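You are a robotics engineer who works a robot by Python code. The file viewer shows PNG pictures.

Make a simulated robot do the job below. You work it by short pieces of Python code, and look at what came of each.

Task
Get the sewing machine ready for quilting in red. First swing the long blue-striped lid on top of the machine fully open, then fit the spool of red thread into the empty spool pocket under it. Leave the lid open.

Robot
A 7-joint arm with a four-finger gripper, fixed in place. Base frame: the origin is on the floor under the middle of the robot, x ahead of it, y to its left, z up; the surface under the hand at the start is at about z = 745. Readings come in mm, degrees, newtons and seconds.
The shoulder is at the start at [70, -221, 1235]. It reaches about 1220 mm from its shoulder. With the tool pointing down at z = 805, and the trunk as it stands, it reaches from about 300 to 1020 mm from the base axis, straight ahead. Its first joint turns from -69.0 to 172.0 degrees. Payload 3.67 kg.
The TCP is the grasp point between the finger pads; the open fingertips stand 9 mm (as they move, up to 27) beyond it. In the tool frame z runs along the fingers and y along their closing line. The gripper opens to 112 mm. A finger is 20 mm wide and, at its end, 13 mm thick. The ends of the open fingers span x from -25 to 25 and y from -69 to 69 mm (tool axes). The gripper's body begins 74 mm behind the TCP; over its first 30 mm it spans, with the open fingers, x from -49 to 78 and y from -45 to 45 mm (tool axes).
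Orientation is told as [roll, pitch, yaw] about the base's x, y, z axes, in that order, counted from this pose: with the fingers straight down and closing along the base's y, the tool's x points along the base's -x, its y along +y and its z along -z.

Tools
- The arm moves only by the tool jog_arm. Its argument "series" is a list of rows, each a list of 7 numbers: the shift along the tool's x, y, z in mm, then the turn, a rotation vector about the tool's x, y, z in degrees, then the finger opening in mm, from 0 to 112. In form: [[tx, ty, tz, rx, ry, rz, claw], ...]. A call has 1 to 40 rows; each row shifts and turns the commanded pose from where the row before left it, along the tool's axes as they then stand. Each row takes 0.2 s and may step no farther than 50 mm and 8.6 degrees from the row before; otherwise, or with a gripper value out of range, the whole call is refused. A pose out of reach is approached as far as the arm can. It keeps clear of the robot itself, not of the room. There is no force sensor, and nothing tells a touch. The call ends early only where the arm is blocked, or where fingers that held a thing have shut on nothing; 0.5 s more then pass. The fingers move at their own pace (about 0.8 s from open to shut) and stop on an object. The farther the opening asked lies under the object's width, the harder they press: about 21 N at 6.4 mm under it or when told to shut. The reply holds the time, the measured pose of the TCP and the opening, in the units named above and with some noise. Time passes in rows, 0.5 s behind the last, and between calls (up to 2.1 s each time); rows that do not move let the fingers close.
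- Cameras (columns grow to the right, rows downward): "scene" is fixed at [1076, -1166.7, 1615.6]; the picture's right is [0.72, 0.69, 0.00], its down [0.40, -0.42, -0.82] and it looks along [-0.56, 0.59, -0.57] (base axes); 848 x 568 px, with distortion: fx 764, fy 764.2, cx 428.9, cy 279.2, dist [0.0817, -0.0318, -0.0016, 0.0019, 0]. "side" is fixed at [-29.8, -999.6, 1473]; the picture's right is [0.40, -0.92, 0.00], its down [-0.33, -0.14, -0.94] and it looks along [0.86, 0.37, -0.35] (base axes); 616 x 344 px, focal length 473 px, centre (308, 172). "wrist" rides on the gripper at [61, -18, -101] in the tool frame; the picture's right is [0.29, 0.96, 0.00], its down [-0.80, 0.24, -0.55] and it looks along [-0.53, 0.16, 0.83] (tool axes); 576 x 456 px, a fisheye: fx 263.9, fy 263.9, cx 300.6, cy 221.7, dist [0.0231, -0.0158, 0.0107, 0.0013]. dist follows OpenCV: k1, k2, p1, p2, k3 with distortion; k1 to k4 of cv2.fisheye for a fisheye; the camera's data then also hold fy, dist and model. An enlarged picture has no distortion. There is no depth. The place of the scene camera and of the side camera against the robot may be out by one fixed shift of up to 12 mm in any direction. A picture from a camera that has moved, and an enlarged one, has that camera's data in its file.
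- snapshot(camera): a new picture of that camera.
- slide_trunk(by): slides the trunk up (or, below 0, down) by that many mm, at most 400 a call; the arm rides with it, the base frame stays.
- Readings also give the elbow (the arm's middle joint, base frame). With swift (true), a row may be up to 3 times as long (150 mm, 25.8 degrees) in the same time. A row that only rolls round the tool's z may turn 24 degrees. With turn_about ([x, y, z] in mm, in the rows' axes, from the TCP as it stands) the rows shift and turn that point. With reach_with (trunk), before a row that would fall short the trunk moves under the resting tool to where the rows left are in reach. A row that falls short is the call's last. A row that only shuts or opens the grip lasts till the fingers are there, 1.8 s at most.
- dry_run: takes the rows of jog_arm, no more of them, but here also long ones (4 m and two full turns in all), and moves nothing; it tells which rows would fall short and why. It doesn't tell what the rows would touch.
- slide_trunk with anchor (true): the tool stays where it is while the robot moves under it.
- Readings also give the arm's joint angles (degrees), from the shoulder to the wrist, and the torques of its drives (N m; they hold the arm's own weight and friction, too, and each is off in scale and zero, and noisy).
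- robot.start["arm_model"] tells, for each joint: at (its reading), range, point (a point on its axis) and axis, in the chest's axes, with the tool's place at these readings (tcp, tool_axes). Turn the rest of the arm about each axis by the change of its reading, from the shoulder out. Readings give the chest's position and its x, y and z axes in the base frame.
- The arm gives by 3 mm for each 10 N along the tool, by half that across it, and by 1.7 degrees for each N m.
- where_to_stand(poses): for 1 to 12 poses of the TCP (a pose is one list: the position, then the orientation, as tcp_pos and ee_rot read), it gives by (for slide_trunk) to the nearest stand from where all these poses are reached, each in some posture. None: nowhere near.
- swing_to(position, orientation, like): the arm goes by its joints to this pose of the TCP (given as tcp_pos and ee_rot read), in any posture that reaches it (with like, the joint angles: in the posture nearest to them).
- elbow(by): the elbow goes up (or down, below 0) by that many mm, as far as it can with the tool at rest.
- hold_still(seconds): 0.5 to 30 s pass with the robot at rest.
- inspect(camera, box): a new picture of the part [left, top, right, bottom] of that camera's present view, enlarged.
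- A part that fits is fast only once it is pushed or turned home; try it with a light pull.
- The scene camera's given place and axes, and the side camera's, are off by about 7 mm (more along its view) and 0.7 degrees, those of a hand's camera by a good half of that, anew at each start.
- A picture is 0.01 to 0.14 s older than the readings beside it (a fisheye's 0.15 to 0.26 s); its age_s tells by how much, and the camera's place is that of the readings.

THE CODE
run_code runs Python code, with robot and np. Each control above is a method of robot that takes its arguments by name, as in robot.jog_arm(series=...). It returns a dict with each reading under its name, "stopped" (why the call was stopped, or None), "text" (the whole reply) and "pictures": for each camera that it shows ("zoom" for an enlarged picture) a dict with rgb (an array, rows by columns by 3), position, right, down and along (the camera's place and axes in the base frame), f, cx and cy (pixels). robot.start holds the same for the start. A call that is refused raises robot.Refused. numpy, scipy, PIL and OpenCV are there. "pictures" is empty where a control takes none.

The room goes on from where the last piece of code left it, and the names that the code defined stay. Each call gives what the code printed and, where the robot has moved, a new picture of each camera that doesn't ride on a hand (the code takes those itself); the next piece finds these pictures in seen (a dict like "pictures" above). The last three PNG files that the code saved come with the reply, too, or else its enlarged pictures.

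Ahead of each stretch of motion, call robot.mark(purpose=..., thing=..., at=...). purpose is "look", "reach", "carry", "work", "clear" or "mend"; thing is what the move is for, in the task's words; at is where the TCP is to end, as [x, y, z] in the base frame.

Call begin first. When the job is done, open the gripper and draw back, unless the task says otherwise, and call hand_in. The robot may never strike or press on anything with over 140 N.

Request:
begin()

```text
The code runs in /workdir/runs/start0.
t: 0.0
tcp_pos: [426.9, -597.8, 1292.3]
ee_rot: [0.0, 0.0, 0.0]
finger_gap: 112.2
joint angles: [144.7, -13.2, -74.4, 116.7, -139.9, 70.3, 93.5]
joint torques: [30.94, -8.0, -7.65, -14.28, -0.39, 0.17, 0.33]
elbow: [375.0, -139.6, 1647.4]
trunk travel left (down, up): [-683.0, 157.0]
chest position: [0.6, 0.1, 1235.7]
chest axes: [[1.0, -0.0002, -0.0001], [0.0002, 1.0, 0.0004], [0.0001, -0.0004, 1.0]]
at 0 s; pictures: scene, side
```

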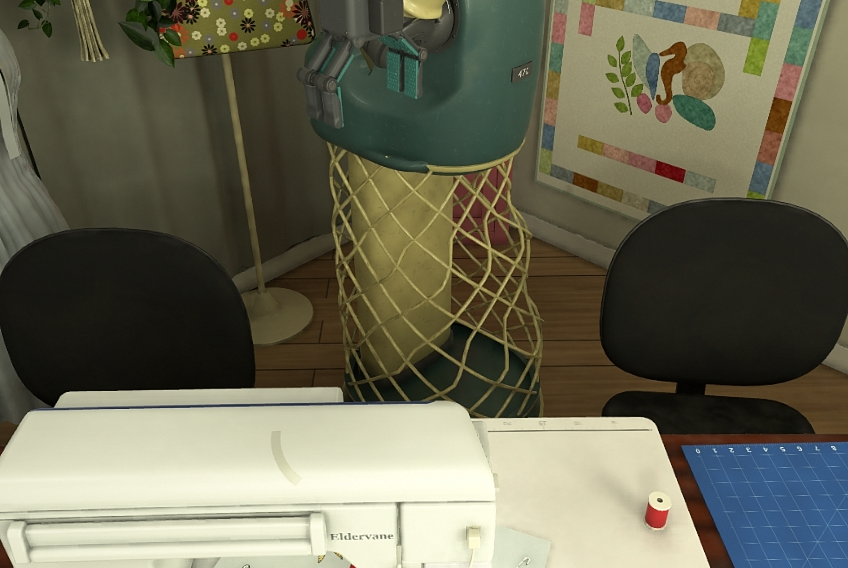

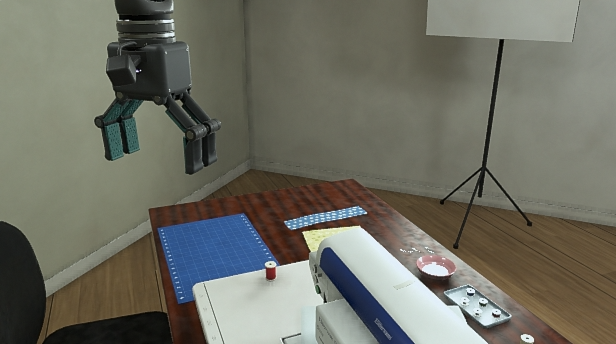

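```python
import json
from PIL import Image
print(robot.start.keys())
print(robot.start['arm_model'])
for k,p in robot.start['pictures'].items():
    print(k,{a:b for a,b in p.items() if a!='rgb'})
w=robot.snapshot(camera='wrist')
print(w['text'])
p=w['pictures']['wrist']; print({a:b for a,b in p.items() if a!='rgb'})
Image.fromarray(p['rgb']).resize((1152,912),Image.LANCZOS).save('w0.png')
W0=p
z=robot.inspect(camera='side',box=[280,200,536,344]); Image.fromarray(z['pictures']['zoom']['rgb']).save('z1.png'); Z1=z['pictures']['zoom']
print({a:b for a,b in Z1.items() if a!='rgb'},Z1['rgb'].shape)
z=robot.inspect(camera='scene',box=[0,330,520,568]); Image.fromarray(z['pictures']['zoom']['rgb']).save('z2.png'); Z2=z['pictures']['zoom']
```

```text
dict_keys(['stopped', 'text', 't', 'tcp_pos', 'ee_rot', 'finger_gap', 'joint angles', 'joint torques', 'elbow', 'trunk travel left (down, up)', 'chest position', 'chest axes', 'pictures', 'arm_model'])
{'at': [144.68, -13.15, -74.4, 116.7, -139.9, 70.35, 93.46], 'range': [[-66.0, 170.0], [-23.0, 147.0], [-147.0, 147.0], [2.0, 144.0], [-164.0, 164.0], [-115.0, 115.0], [-172.0, 172.0]], 'point': [[69.8, -135.7, 0.1], [69.8, -221.0, 0.2], [157.6, -185.5, 124.1], [375.2, -136.9, 414.2], [407.9, -289.2, 389.0], [426.3, -596.2, 279.4], [426.3, -596.2, 224.4]], 'axis': [[0.0, -1.0, 0.0004], [0.816, -0.0002, -0.5781], [0.5629, 0.2278, 0.7945], [0.7506, 0.2616, -0.6068], [0.0563, -0.9403, -0.3358], [0.9982, 0.0598, -0.0001], [-0.0001, -0.0006, -1.0]], 'slides': [False, False, False, False, False, False, False], 'tcp': [426.3, -596.3, 57.9], 'tool_axes': [[-1.0, 0.0005, 0.0001], [0.0005, 1.0, -0.0006], [-0.0001, -0.0006, -1.0]]}
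scene {'position': array([ 1076. , -1166.7,  1615.6]), 'right': array([0.7239, 0.6899, 0.    ]), 'down': array([ 0.3963, -0.4158, -0.8186]), 'along': array([-0.5648,  0.5926, -0.5744]), 'f': 764.0, 'cx': 428.9, 'cy': 279.2, 'fy': 764.2, 'dist': array([ 0.0817, -0.0318, -0.0016,  0.0019,  0.    ]), 'model': 'radial', 'age_s': 0.075}
wrist {'position': array([ 366.5, -615.6, 1394.7]), 'right': array([-0.288 ,  0.9576,  0.0021]), 'down': array([0.7984, 0.2389, 0.5528]), 'along': array([ 0.5288,  0.1609, -0.8334]), 'f': 263.9, 'cx': 300.6, 'cy': 221.7, 'fy': 263.9, 'dist': array([ 0.0231, -0.0158,  0.0107,  0.0013]), 'model': 'fisheye', 'age_s': 0.19}
side {'position': array([ -29.8, -999.6, 1473. ]), 'right': array([ 0.3957, -0.9184,  0.    ]), 'down': array([-0.3258, -0.1404, -0.935 ]), 'along': array([ 0.8587,  0.3699, -0.3547]), 'f': 472.6, 'cx': 308.0, 'cy': 172.0, 'age_s': 0.058}
taken
{'position': array([ 366.5, -615.6, 1394.7]), 'right': array([-0.288 ,  0.9576,  0.0021]), 'down': array([0.7984, 0.2389, 0.5528]), 'along': array([ 0.5288,  0.1609, -0.8334]), 'f': 263.9, 'cx': 300.6, 'cy': 221.7, 'fy': 263.9, 'dist': array([ 0.0231, -0.0158,  0.0107,  0.0013]), 'model': 'fisheye', 'age_s': 0.19}
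{'position': array([ -29.8, -999.6, 1473. ]), 'right': array([ 0.3957, -0.9184,  0.    ]), 'down': array([-0.3258, -0.1404, -0.935 ]), 'along': array([ 0.8587,  0.3699, -0.3547]), 'f': 1128.9, 'cx': 69.1, 'cy': -66.9, 'age_s': 0.058} (344, 616, 3)
at 0 s; pictures: w0.png, z1.png, z2.png
```

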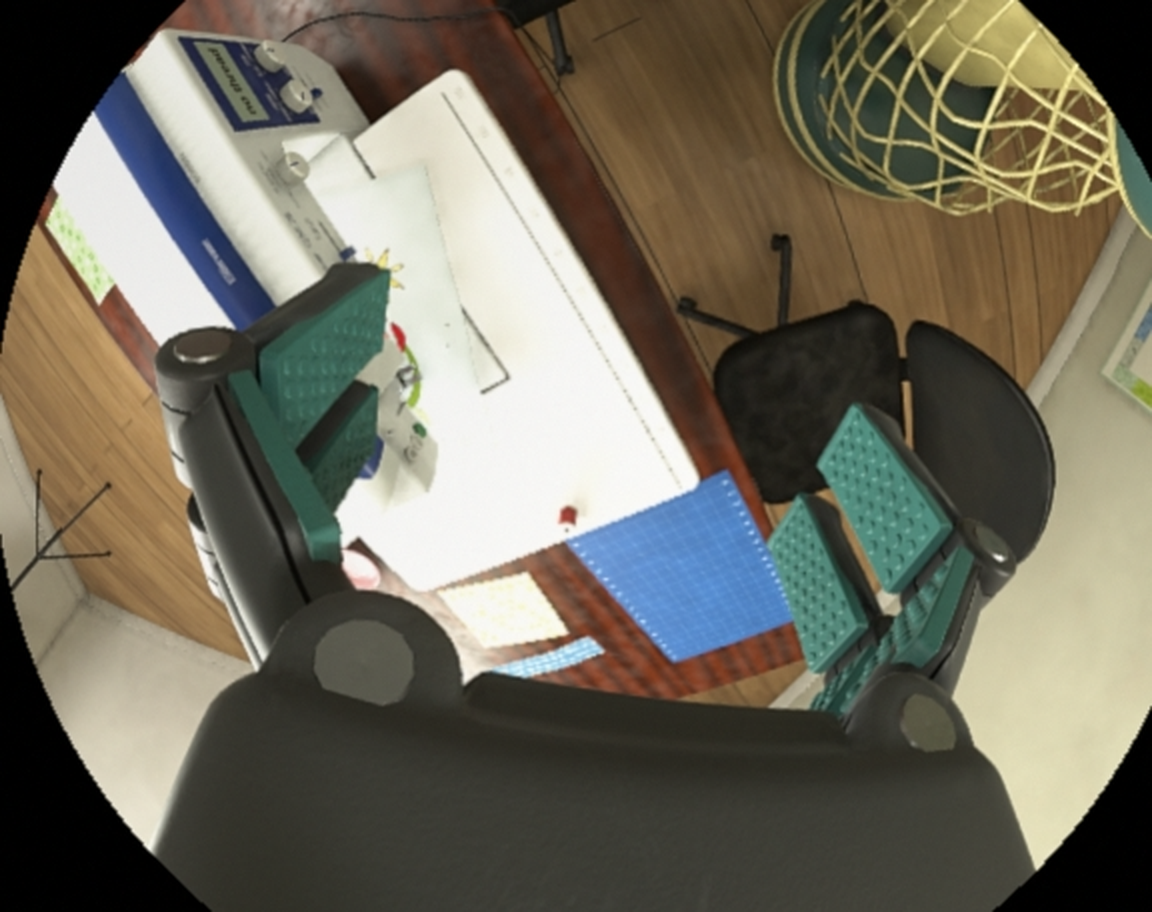

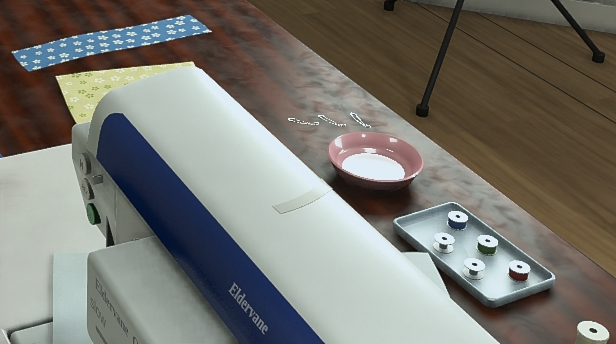

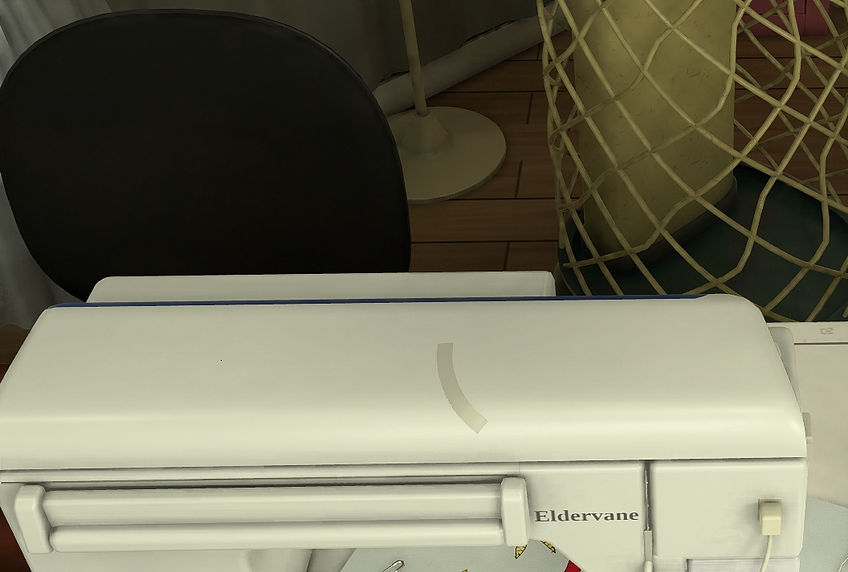

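```python
import cv2
from scipy.spatial.transform import Rotation as Rot
from scipy.optimize import least_squares
np.set_printoptions(precision=2,suppress=True,linewidth=160)
def Kof(c): return np.array([[c['f'],0,c['cx']],[0,c.get('fy',c['f']),c['cy']],[0,0,1.]])
def Rof(c): return np.array([c['right'],c['down'],c['along']],float)
def ray(c,u,v):
    pt=np.array([[[u,v]]],float); m=c.get('model')
    if m=='fisheye': x=cv2.fisheye.undistortPoints(pt,Kof(c),np.array(c['dist'],float))[0,0]
    elif m=='radial': x=cv2.undistortPoints(pt,Kof(c),np.array(c['dist'],float))[0,0]
    else: x=np.array([(u-c['cx'])/c['f'],(v-c['cy'])/c.get('fy',c['f'])])
    d=Rof(c).T@np.array([x[0],x[1],1]); return np.array(c['position'],float),d/np.linalg.norm(d)
def proj(c,P):
    P=np.atleast_2d(np.array(P,float)); X=(P-c['position'])@Rof(c).T; m=c.get('model')
    if m=='fisheye':
        r=np.hypot(X[:,0],X[:,1]); th=np.arctan2(r,X[:,2]); k=c['dist']
        td=th*(1+k[0]*th**2+k[1]*th**4+k[2]*th**6+k[3]*th**8)
        return np.c_[c['f']*td*X[:,0]/r+c['cx'],c['fy']*td*X[:,1]/r+c['cy']]
    d=np.array(c['dist'],float) if m=='radial' else np.zeros(5)
    return cv2.projectPoints(X,np.zeros(3),np.zeros(3),Kof(c),d)[0][:,0]
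def tri(*obs):
    A=np.zeros((3,3));b=np.zeros(3);rs=[ray(*o) for o in obs]
    for o,d in rs: M=np.eye(3)-np.outer(d,d);A+=M;b+=M@o
    P=np.linalg.solve(A,b); return P,[round(float(np.linalg.norm(np.cross(P-o,d))),1) for o,d in rs]
def atz(c,u,v,z):
    o,d=ray(c,u,v); return o+d*(z-o[2])/d[2]
def zoom(cam,box,name,up=1):
    z=robot.inspect(camera=cam,box=box)['pictures']['zoom']
    im=Image.fromarray(z['rgb'])
    if up!=1:
        im=im.resize((int(im.width*up),int(im.height*up)),Image.LANCZOS); z=dict(z); z['rgb']=np.array(im); z['f']*=up; z['cx']=(z['cx']+.5)*up-.5; z['cy']=(z['cy']+.5)*up-.5
        if 'fy' in z: z['fy']*=up
    im.save(name); return z
S0=robot.start['pictures']['scene'];D0=robot.start['pictures']['side']
Za=zoom('side',[290,215,430,344],'z1.png',2)
Zb=zoom('scene',[400,390,700,568],'z2.png')
Zc=zoom('wrist',[20,0,230,190],'z3.png',2)
```

```text
at 0 s; pictures: z1.png, z2.png, z3.png
```

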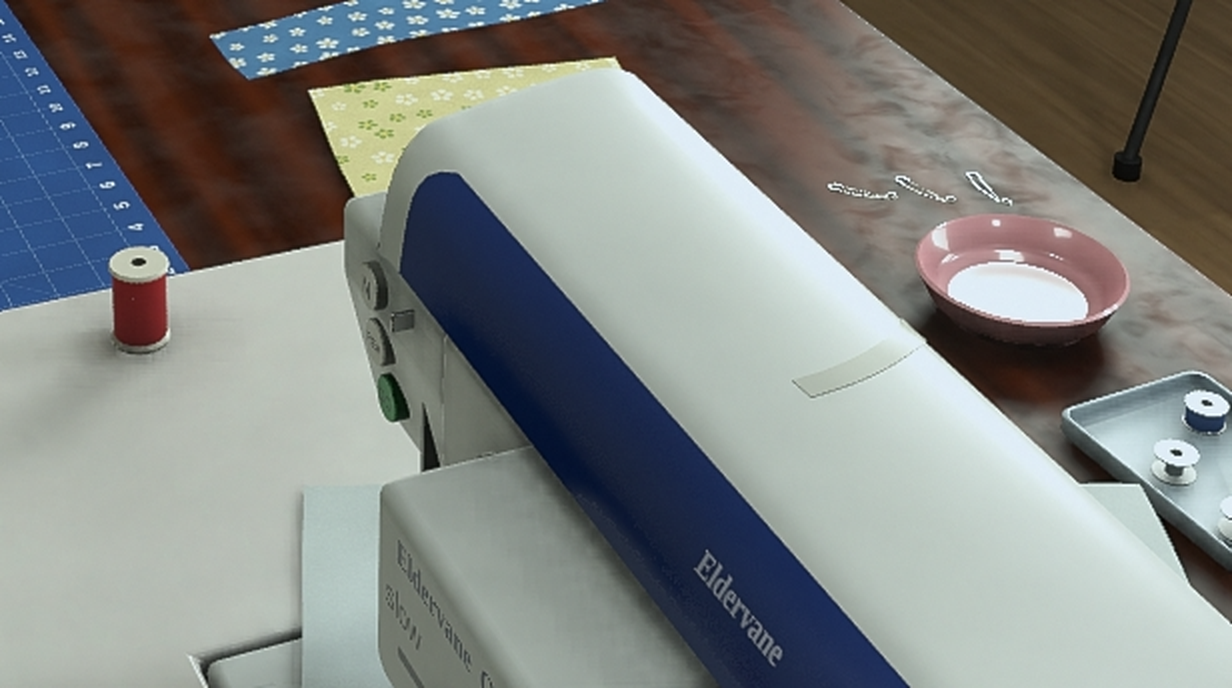

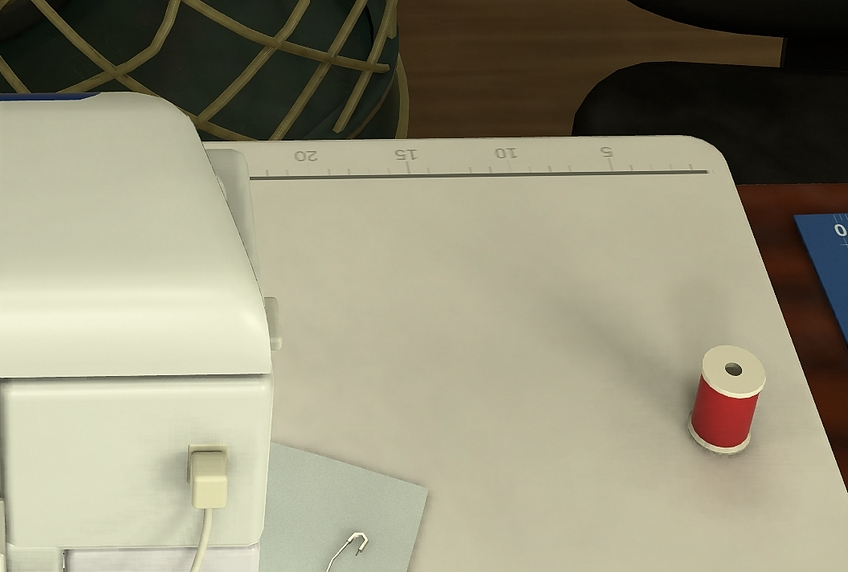

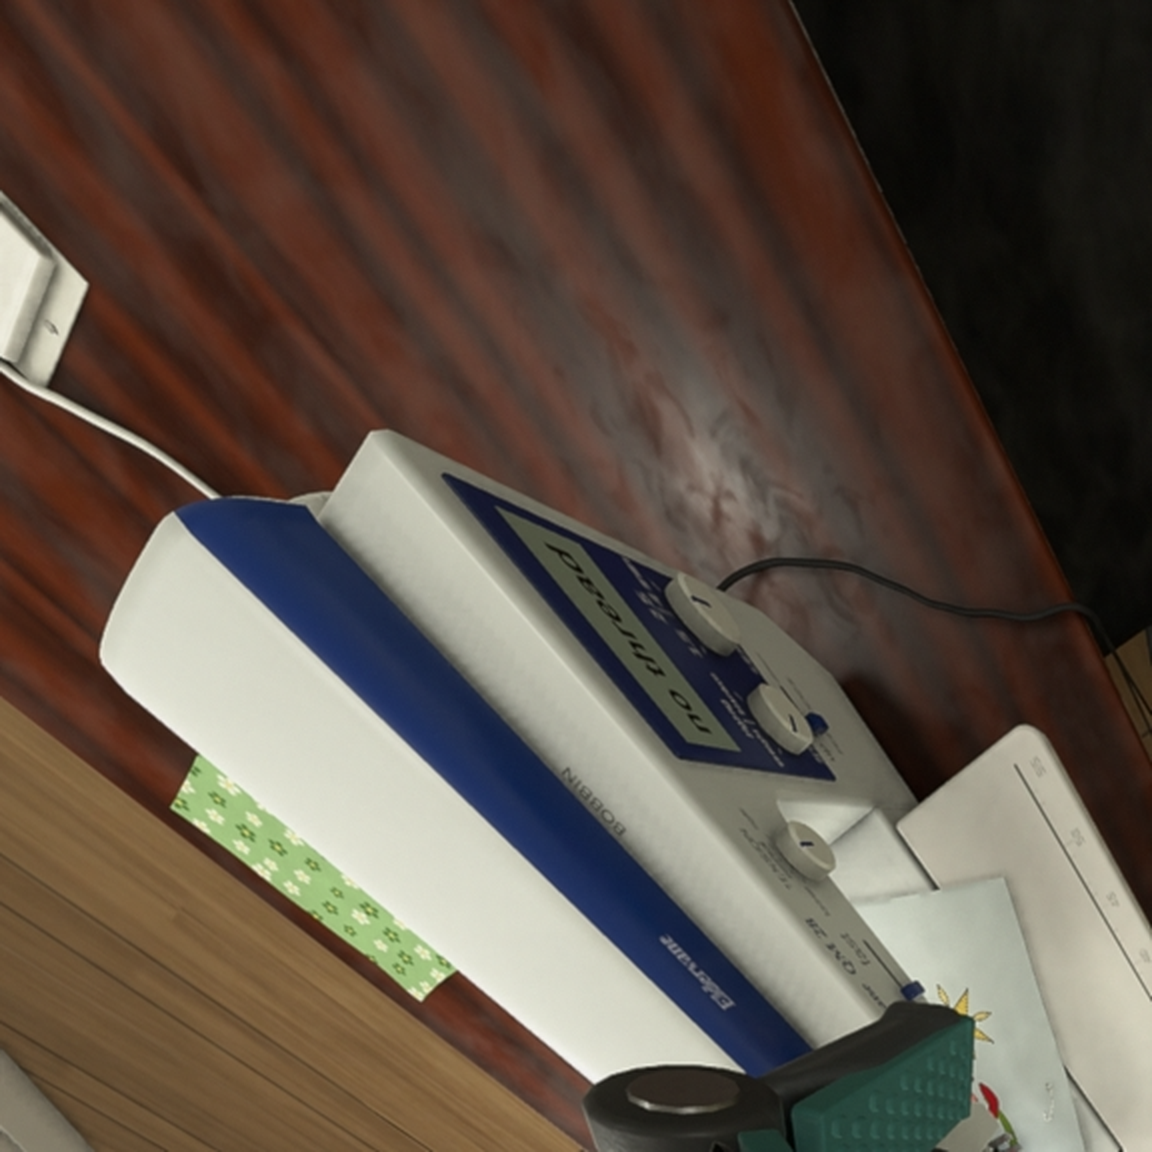

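```python
Zd=zoom('side',[285,240,365,310],'z1.png',2)
Ze=zoom('wrist',[150,150,330,330],'z2.png',2)
Zf=zoom('scene',[400,390,540,540],'z3.png')
```

```text
at 0 s; pictures: z1.png, z2.png, z3.png
```

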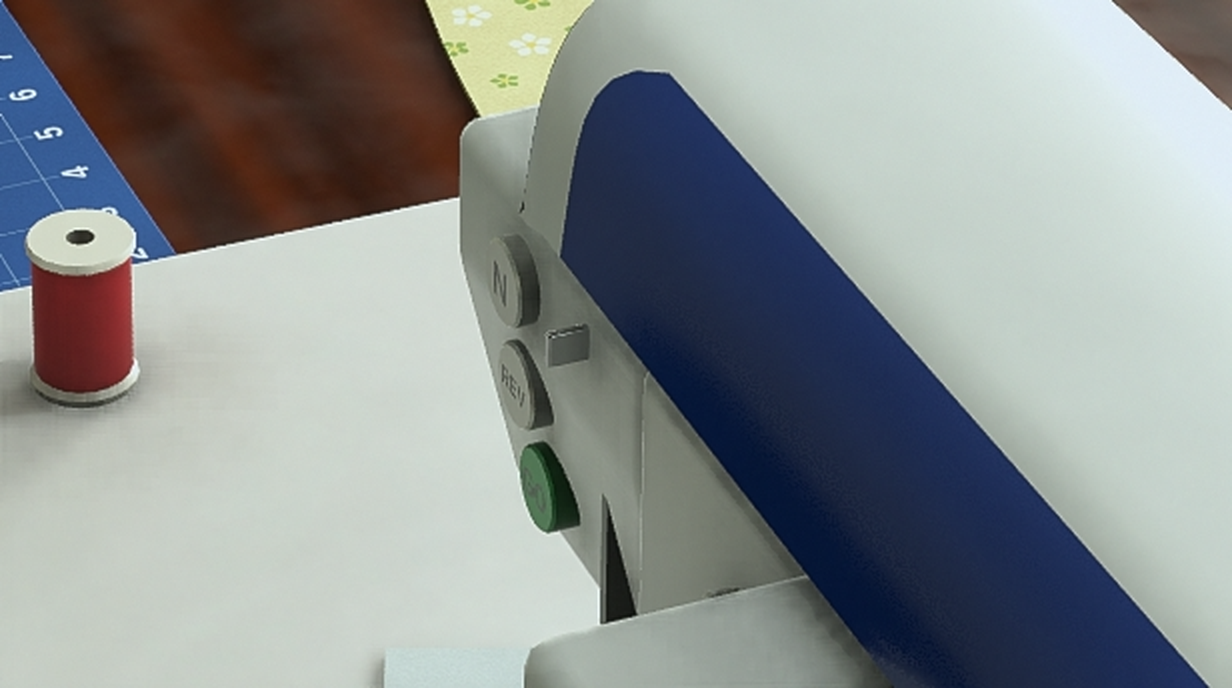

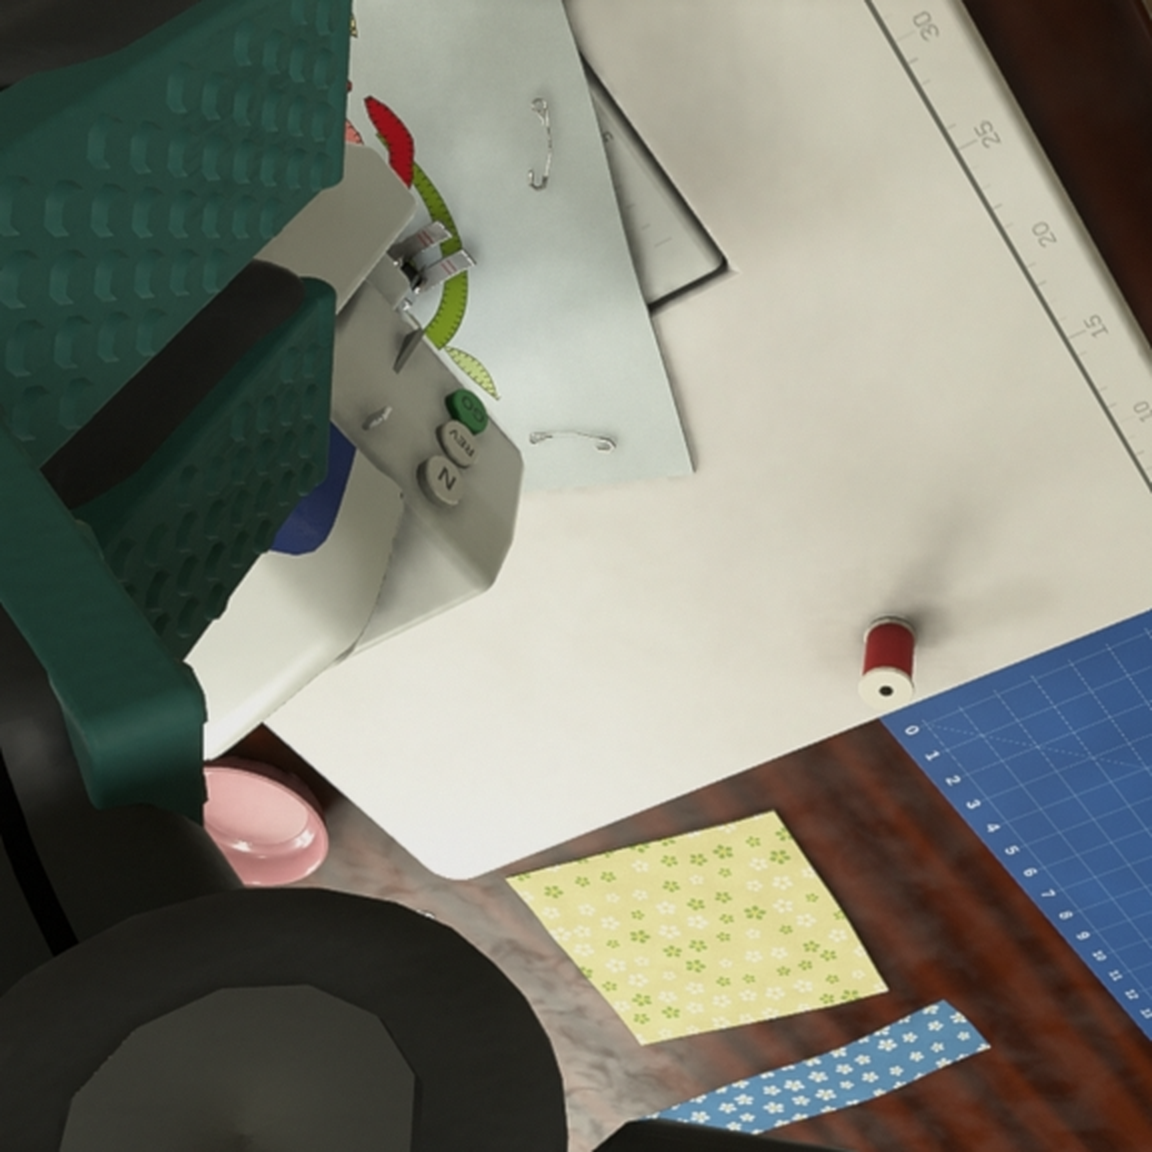

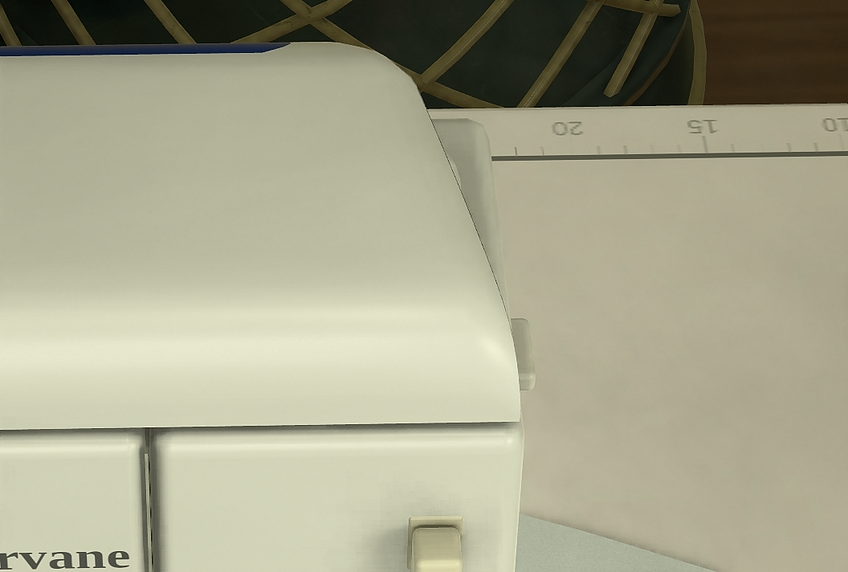

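```python
F={
'spool':[(Zd,80,237),(Ze,886,691),(Zb,733,369)],
'tape1':[(Za,793,380),(Z2,453,343)],
'tape2':[(Za,810,397),(Z2,437,343)],
'tape3':[(Za,927,343),(Z2,478,434)],
'tape4':[(Za,901,320),(Z2,487,421)],
'mat':[(Zb,794,215),(D0,157,228),(W0,363,235)],
'N':[(Zd,500,285),(Ze,446,478)],
'GO':[(Zd,535,492),(Ze,472,408)],
'lidcorner':[(Zd,522,210),(Ze,401,494)],
'stripeBL':[(Zd,561,259),(Ze,354,449)],
'E':[(Za,704,563),(Zc,728,1003)],
'e':[(Za,776,657),(Zc,665,942)],
'y1':[(Za,309,90),(Ze,887,990)],
'y2':[(Za,616,58),(Ze,641,1045)],
'b1':[(Za,210,35),(Ze,990,1046)],
'b2':[(Za,248,79),(Ze,945,1000)],
'fab':[(Za,304,487),(Ze,693,472)],
}
for k,o in F.items(): print(k,*tri(*o))
Zg=zoom('scene',[280,0,450,140],'z1.png',1.5)
Zh=zoom('side',[70,40,250,185],'z2.png',2)
Zi=zoom('scene',[0,370,200,568],'z3.png',1.5)
```

```text
spool [ 855.52 -519.3   853.68] [2.5, 7.8, 6.2]
tape1 [ 593.09 -875.28 1047.91] [0.6, 0.6]
tape2 [ 586.25 -882.   1048.19] [0.7, 0.7]
tape3 [ 649.5  -903.29 1034.15] [0.5, 0.5]
tape4 [ 649.75 -895.48 1039.74] [0.3, 0.3]
mat [ 769.44 -311.43  843.38] [85.2, 109.1, 52.5]
N [ 683.64 -706.29  987.91] [4.5, 4.5]
GO [ 688.53 -711.6   938.61] [3.9, 3.9]
lidcorner [ 675.42 -714.18 1011.32] [4.7, 4.7]
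stripeBL [ 659.57 -728.76 1013.7 ] [5.1, 5.1]
E [ 523.26 -871.32 1037.16] [4.5, 4.5]
e [ 496.54 -898.55 1036.97] [5.7, 5.7]
y1 [1305.74 -404.75  698.25] [2.5, 2.5]
y2 [1426.41 -575.14  699.73] [2.8, 2.8]
b1 [1362.14 -304.89  691.49] [1.8, 1.8]
b2 [1315.53 -355.84  690.94] [2.0, 2.0]
fab [ 790.13 -632.5   807.29] [2.8, 2.8]
at 0 s; pictures: z1.png, z2.png, z3.png
```

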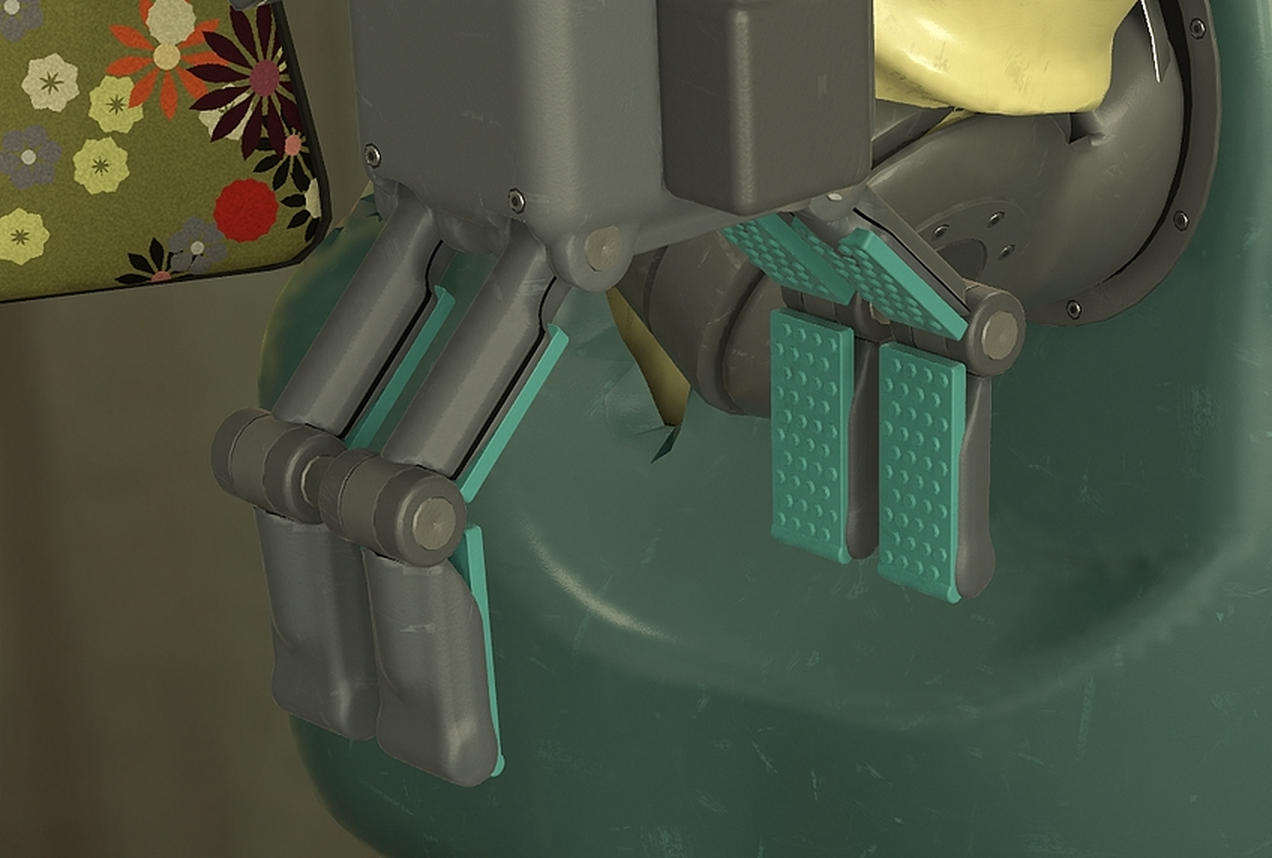

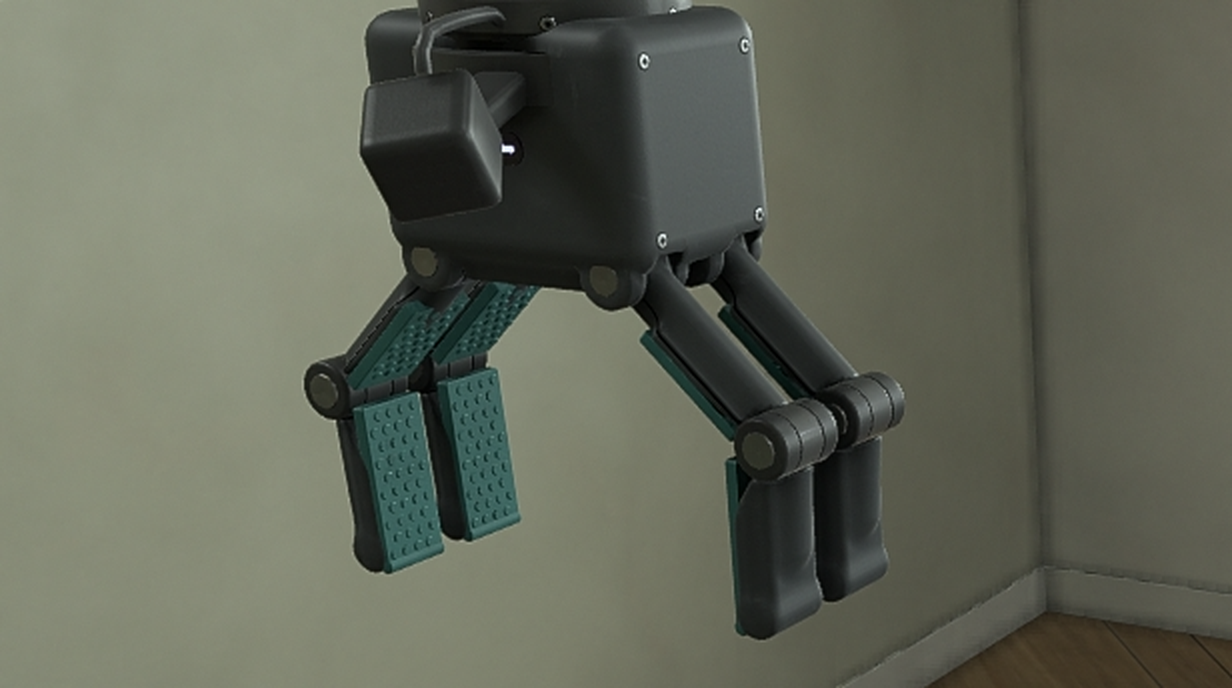

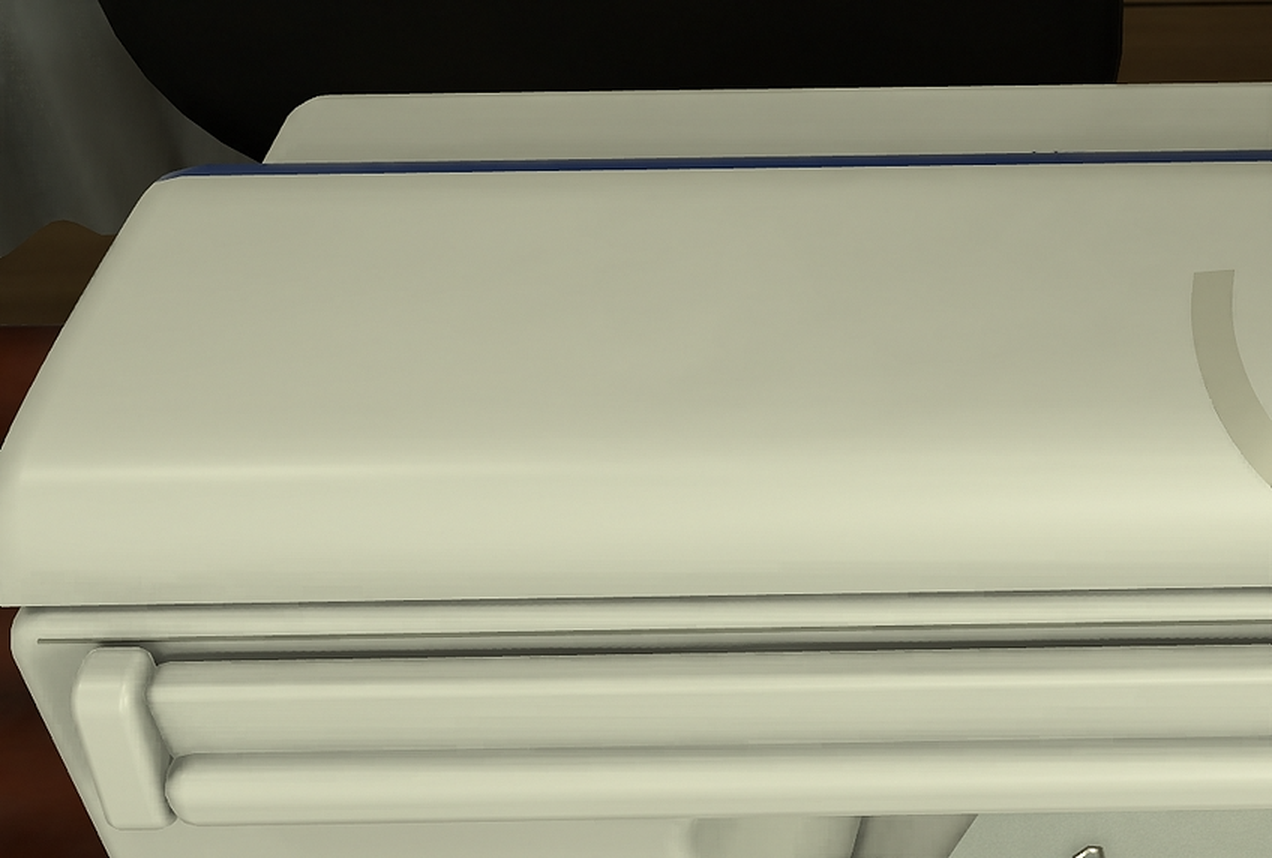

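```python
for c in (S0,Z2,Zb,Zf,Zg,Zi): c['cam']='scene'
for c in (D0,Z1,Za,Zd,Zh): c['cam']='side'
R0=np.diag([-1.,1,-1])
def toolR(e): return Rot.from_euler('xyz',e,degrees=True).as_matrix()@R0
def toEul(R): return Rot.from_matrix(R@R0.T).as_euler('xyz',degrees=True)
last=robot.start
for c in (W0,Zc,Ze): c['cam']='wrist'; c['R']=toolR(last['ee_rot']); c['tcp']=np.array(last['tcp_pos'])
_zoom=zoom
def zoom(cam,box,name,up=1):
    z=_zoom(cam,box,name,up); z['cam']=cam; z['R']=toolR(last['ee_rot']); z['tcp']=np.array(last['tcp_pos']); return z
def snap(cam,name=None,up=2):
    z=robot.snapshot(camera=cam)['pictures'][cam]; z['cam']=cam; z['R']=toolR(last['ee_rot']); z['tcp']=np.array(last['tcp_pos'])
    im=Image.fromarray(z['rgb'])
    if up!=1:
        im=im.resize((int(im.width*up),int(im.height*up)),Image.LANCZOS); z['rgb']=np.array(im); z['f']*=up; z['cx']=(z['cx']+.5)*up-.5; z['cy']=(z['cy']+.5)*up-.5
        if 'fy' in z: z['fy']*=up
    if name: im.save(name)
    return z
Zj=zoom('wrist',[330,170,520,360],'z1.png',2)
Zk=zoom('side',[140,200,320,344],'z2.png',2)
Zl=zoom('scene',[600,400,848,568],'z3.png',1.5)
```

```text
at 0 s; pictures: z1.png, z2.png, z3.png
```

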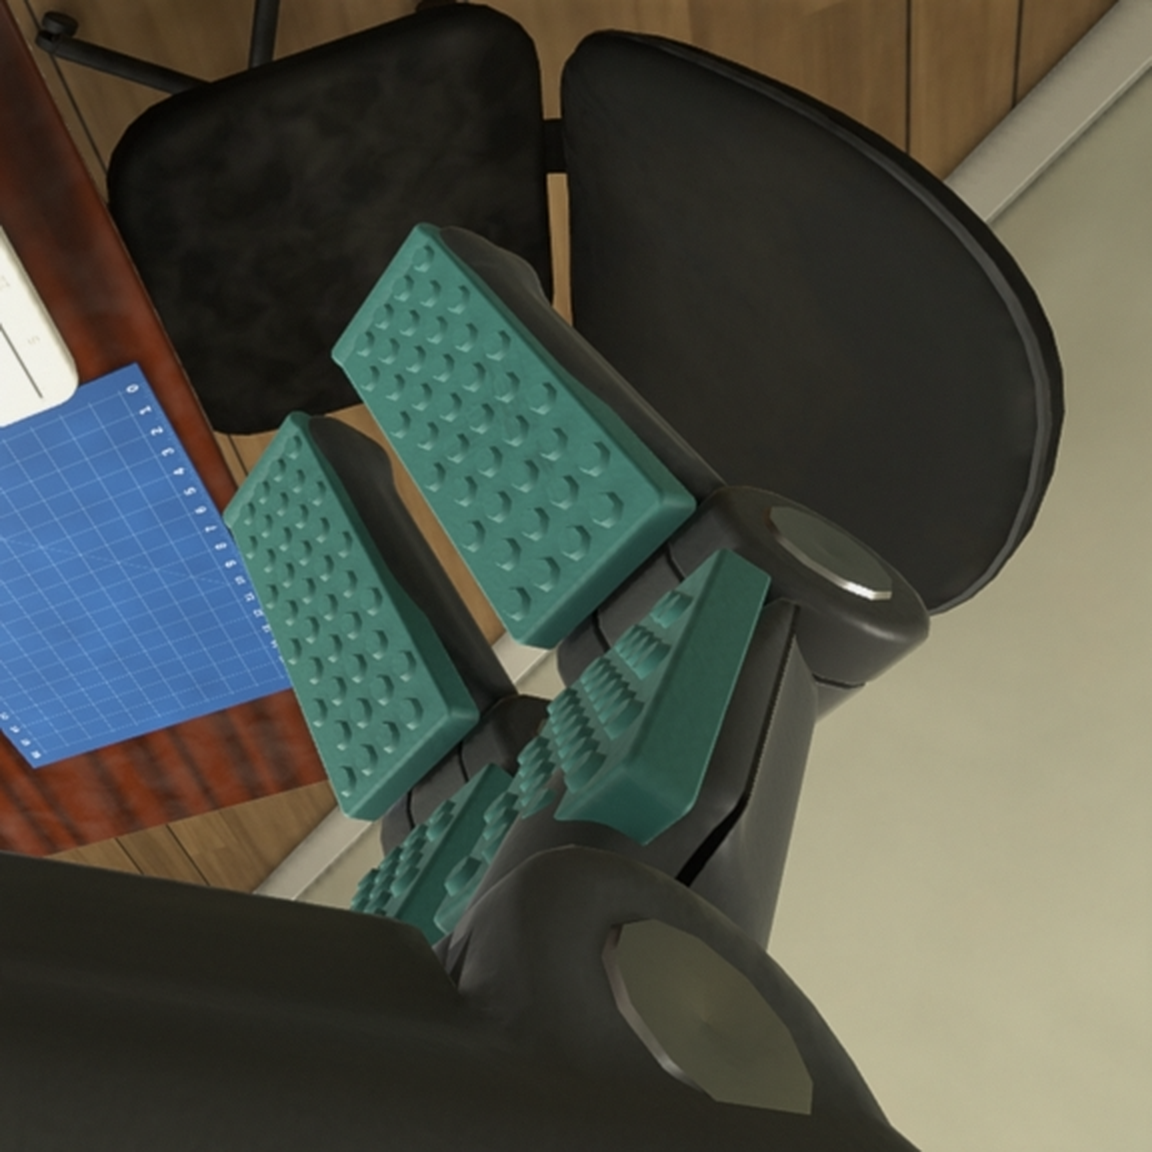

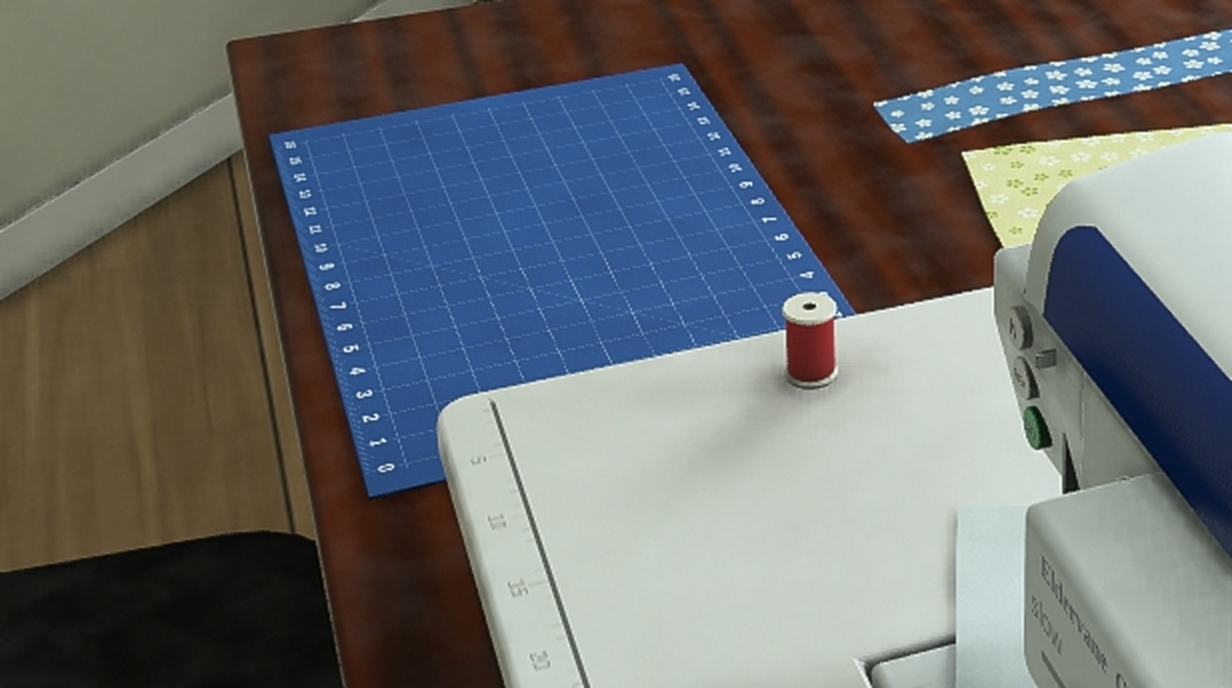

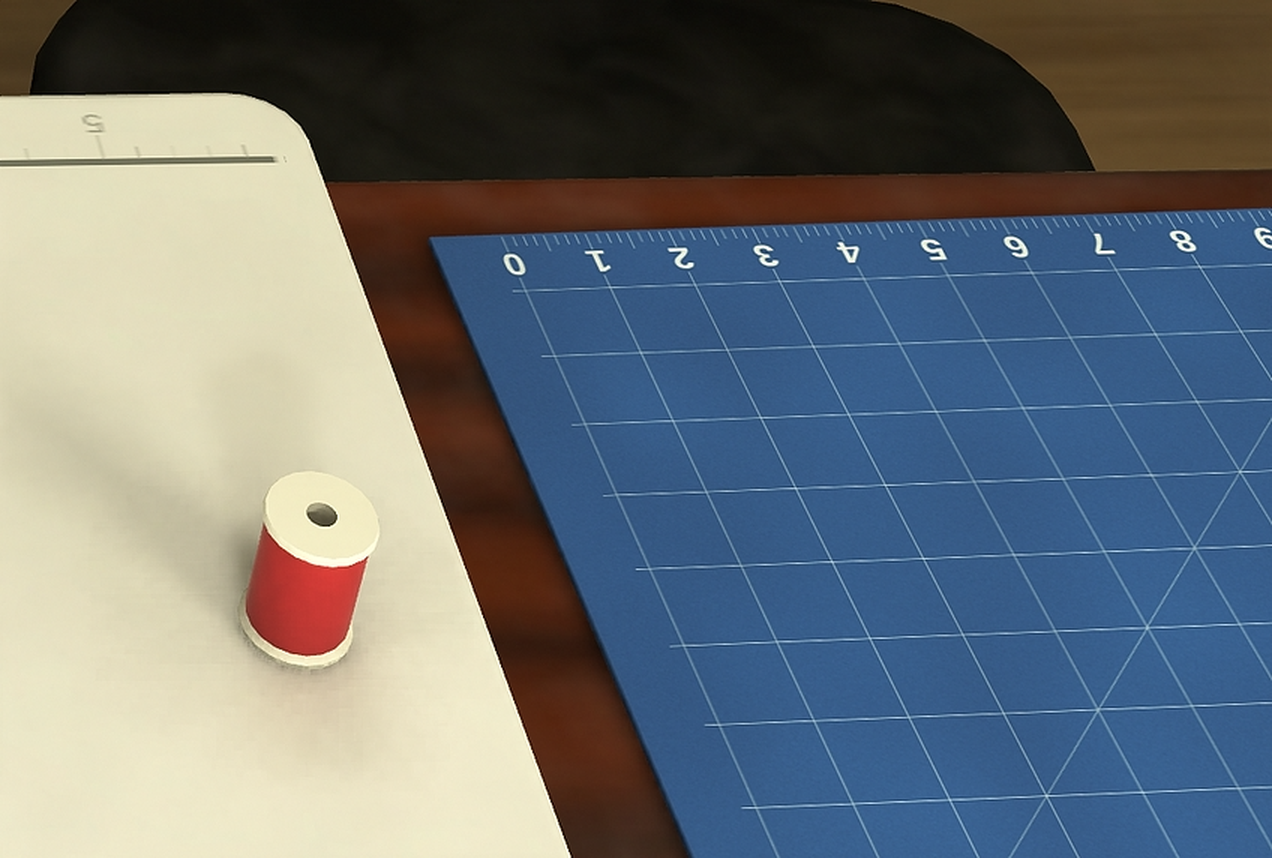

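```python
F['mat']=[(Zl,430,237),(Zk,368,496),(Zj,136,364)]
F['mat0']=[(Zl,515,264),(Zk,386,468),(Zj,132,388)]
F['matfar']=[(Zk,682,64),(Zj,34,768)]
F['rulend']=[(Zl,275,159),(Zk,492,402),(Zj,41,397)]
F['r15']=[(Zb,406,155),(Zk,517,588),(Ze,1096,326)]
F['r20']=[(Zb,306,156),(Zk,541,661),(Ze,1044,234)]
# gripper features: (cam,u,v,function of g -> tool coords)
# g: capx,capy,capz, bx,by,bz, sx,sy,sz, padx_out,padx_in,pady,padz
g0=np.array([27,63,-36, 29,28,-72, 25,45,-85, 24,4,56,9.])
gs=np.array([5,5,8, 5,5,8, 8,3,8, 1,1,.7,.7])
G=[(Zg,433,524,lambda g:[-g[0],-g[1],g[2]]),(Zg,998,334,lambda g:[-g[0],g[1],g[2]]),(Zg,601,248,lambda g:[-g[3],-g[4],g[5]]),
(Zh,757,451,lambda g:[g[0],-g[1],g[2]]),(Zh,322,389,lambda g:[g[0],g[1],g[2]]),(Zh,602,281,lambda g:[g[3],-g[4],g[5]]),(Zh,423,262,lambda g:[g[3],g[4],g[5]]),
(Zg,373,156,lambda g:[g[6],-g[7],g[8]]),(Zg,516,201,lambda g:[-g[6],-g[7],g[8]]),(Zh,662,240,lambda g:[g[6],-g[7],g[8]]),(Zh,759,214,lambda g:[-g[6],-g[7],g[8]]),
(W0,100,173.5,lambda g:[g[0],-g[1],g[2]]),(Zj,832,550,lambda g:[g[0],g[1],g[2]]),(W0,181.5,331,lambda g:[g[3],-g[4],g[5]]),(Zj,708,1020,lambda g:[g[3],g[4],g[5]]),
(Zg,771,540,lambda g:[g[9],g[11],g[12]]),(Zg,843,563,lambda g:[g[10],g[11],g[12]]),(Zg,879,578,lambda g:[-g[10],g[11],g[12]]),(Zg,953,603,lambda g:[-g[9],g[11],g[12]]),
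(Zh,390,573,lambda g:[g[9],g[11],g[12]]),(Zh,444,553,lambda g:[g[10],g[11],g[12]]),(Zh,470,541,lambda g:[-g[10],g[11],g[12]]),(Zh,521,522,lambda g:[-g[9],g[11],g[12]]),
(Zj,418,224,lambda g:[g[9],g[11],g[12]]),(Zj,332,354,lambda g:[g[10],g[11],g[12]]),(Zj,291,413,lambda g:[-g[10],g[11],g[12]]),(Zj,223,517,lambda g:[-g[9],g[11],g[12]])]
CI={'scene':0,'side':1,'wrist':2}
cal=np.zeros(18)
def cor(c,x=None):
    x=cal if x is None else x
    i=CI[c['cam']]; p=x[6*i:6*i+6]; R=Rof(c); d={k:v for k,v in c.items()}
    if c['cam']=='wrist':
        T=c['R']; d['position']=c['position']+T@p[:3]; Q=Rot.from_rotvec(T@np.radians(p[3:])).as_matrix()
    else:
        d['position']=c['position']+p[:3]; Q=Rot.from_rotvec(np.radians(p[3:])).as_matrix()
    d['right'],d['down'],d['along']=(Q@R.T).T
    return d
flat=[['mat','mat0','matfar'],['y1','y2','b1','b2'],['rulend','r15','r20']]
def BA(verbose=True):
    global cal,PTS,gg
    keys=list(F); P0=np.concatenate([tri(*[(cor(c),u,v) for c,u,v in F[k]])[0] for k in keys])
    def rr(cc,c,u,v,P,mm):
        if id(c) not in cc: cc[id(c)]=cor(c,cc['x'])
        k=cc[id(c)]; dist=np.linalg.norm(P-k['position'])
        s=np.sqrt((1.5 if c['f']>500 else .6)**2+(mm*c['f']/dist)**2)
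        return (proj(k,P)[0]-[u,v])/s
    def res(x):
        cc={'x':x[:18]}; g=x[18:31]; P=dict(zip(keys,x[31:].reshape(-1,3)))
        r=[x[:18]/np.array([7,7,7,.5,.5,.5]*2+[2.5,2.5,2.5,.3,.3,.3]),(g-g0)/gs]
        for k in keys:
            for c,u,v in F[k]: r.append(rr(cc,c,u,v,P[k],.4))
        for c,u,v,f in G: r.append(rr(cc,c,u,v,c['tcp']+c['R']@np.array(f(g)),.5))
        for fl in flat: z=np.array([P[k][2] for k in fl]); r.append((z-z.mean())/.7)
        r.append([(P['mat'][2]-2-P['y1'][2])/2])
        return np.concatenate(r)
    s=least_squares(res,np.r_[cal,g0,P0],loss='soft_l1',x_scale='jac')
    cal=s.x[:18]; gg=s.x[18:31]; PTS=dict(zip(keys,s.x[31:].reshape(-1,3)))
    print(cal.reshape(3,6),gg,'rms',np.sqrt(np.mean(s.fun**2)),np.abs(s.fun).max())
    if verbose:
        for k in keys: print(k,PTS[k],tri(*[(cor(c),u,v) for c,u,v in F[k]])[1])
for c in (Zg,Zh): c['R']=W0['R']; c['tcp']=W0['tcp']
BA()
```

```text
[[-3.2   1.47  3.64  0.64  0.73  0.18]
 [ 8.93  3.09 11.07 -0.02  0.    0.12]
 [ 3.61 -2.42  4.08  0.27 -0.36  0.12]] [ 26.16  69.35 -40.39  25.98  28.19 -78.03  18.95  41.08 -87.5   24.97   5.06  56.68   9.01] rms 0.4583895932955363 1.6304460942586612
spool [ 841.7  -524.94  876.7 ] [0.1, 0.2, 0.2]
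tape1 [ 588.33 -873.26 1068.23] [0.1, 0.1]
tape2 [ 581.61 -879.82 1068.56] [0.2, 0.2]
tape3 [ 644.18 -900.99 1054.1 ] [0.7, 0.7]
tape4 [ 644.49 -893.   1059.69] [0.0, 0.0]
mat [ 770.13 -294.11  743.82] [0.3, 0.5, 0.5]
N [ 667.96 -708.45 1010.57] [0.1, 0.1]
GO [ 673.01 -713.7   963.13] [0.2, 0.2]
lidcorner [ 660.3  -715.9  1032.76] [0.1, 0.1]
stripeBL [ 645.5  -729.8  1034.61] [0.2, 0.2]
E [ 518.27 -867.42 1053.61] [0.8, 0.8]
e [ 492.16 -893.8  1052.67] [0.3, 0.3]
y1 [1252.41 -425.1   741.69] [0.0, 0.0]
y2 [1370.88 -586.25  741.53] [0.1, 0.1]
b1 [1295.87 -334.61  741.6 ] [0.3, 0.3]
b2 [1251.53 -382.7   741.52] [0.2, 0.2]
fab [ 768.36 -638.99  839.61] [0.1, 0.1]
mat0 [ 793.95 -286.92  743.86] [0.2, 0.2, 0.4]
matfar [1294.59 -175.33  743.79] [0.4, 0.4]
rulend [ 757.05 -390.45  837.14] [0.4, 0.1, 0.5]
r15 [ 642.33 -484.13  837.36] [0.3, 0.3, 0.2]
r20 [ 607.01 -519.8   837.45] [0.1, 0.4, 0.4]
at 0 s; pictures: none, as the robot has not moved
```

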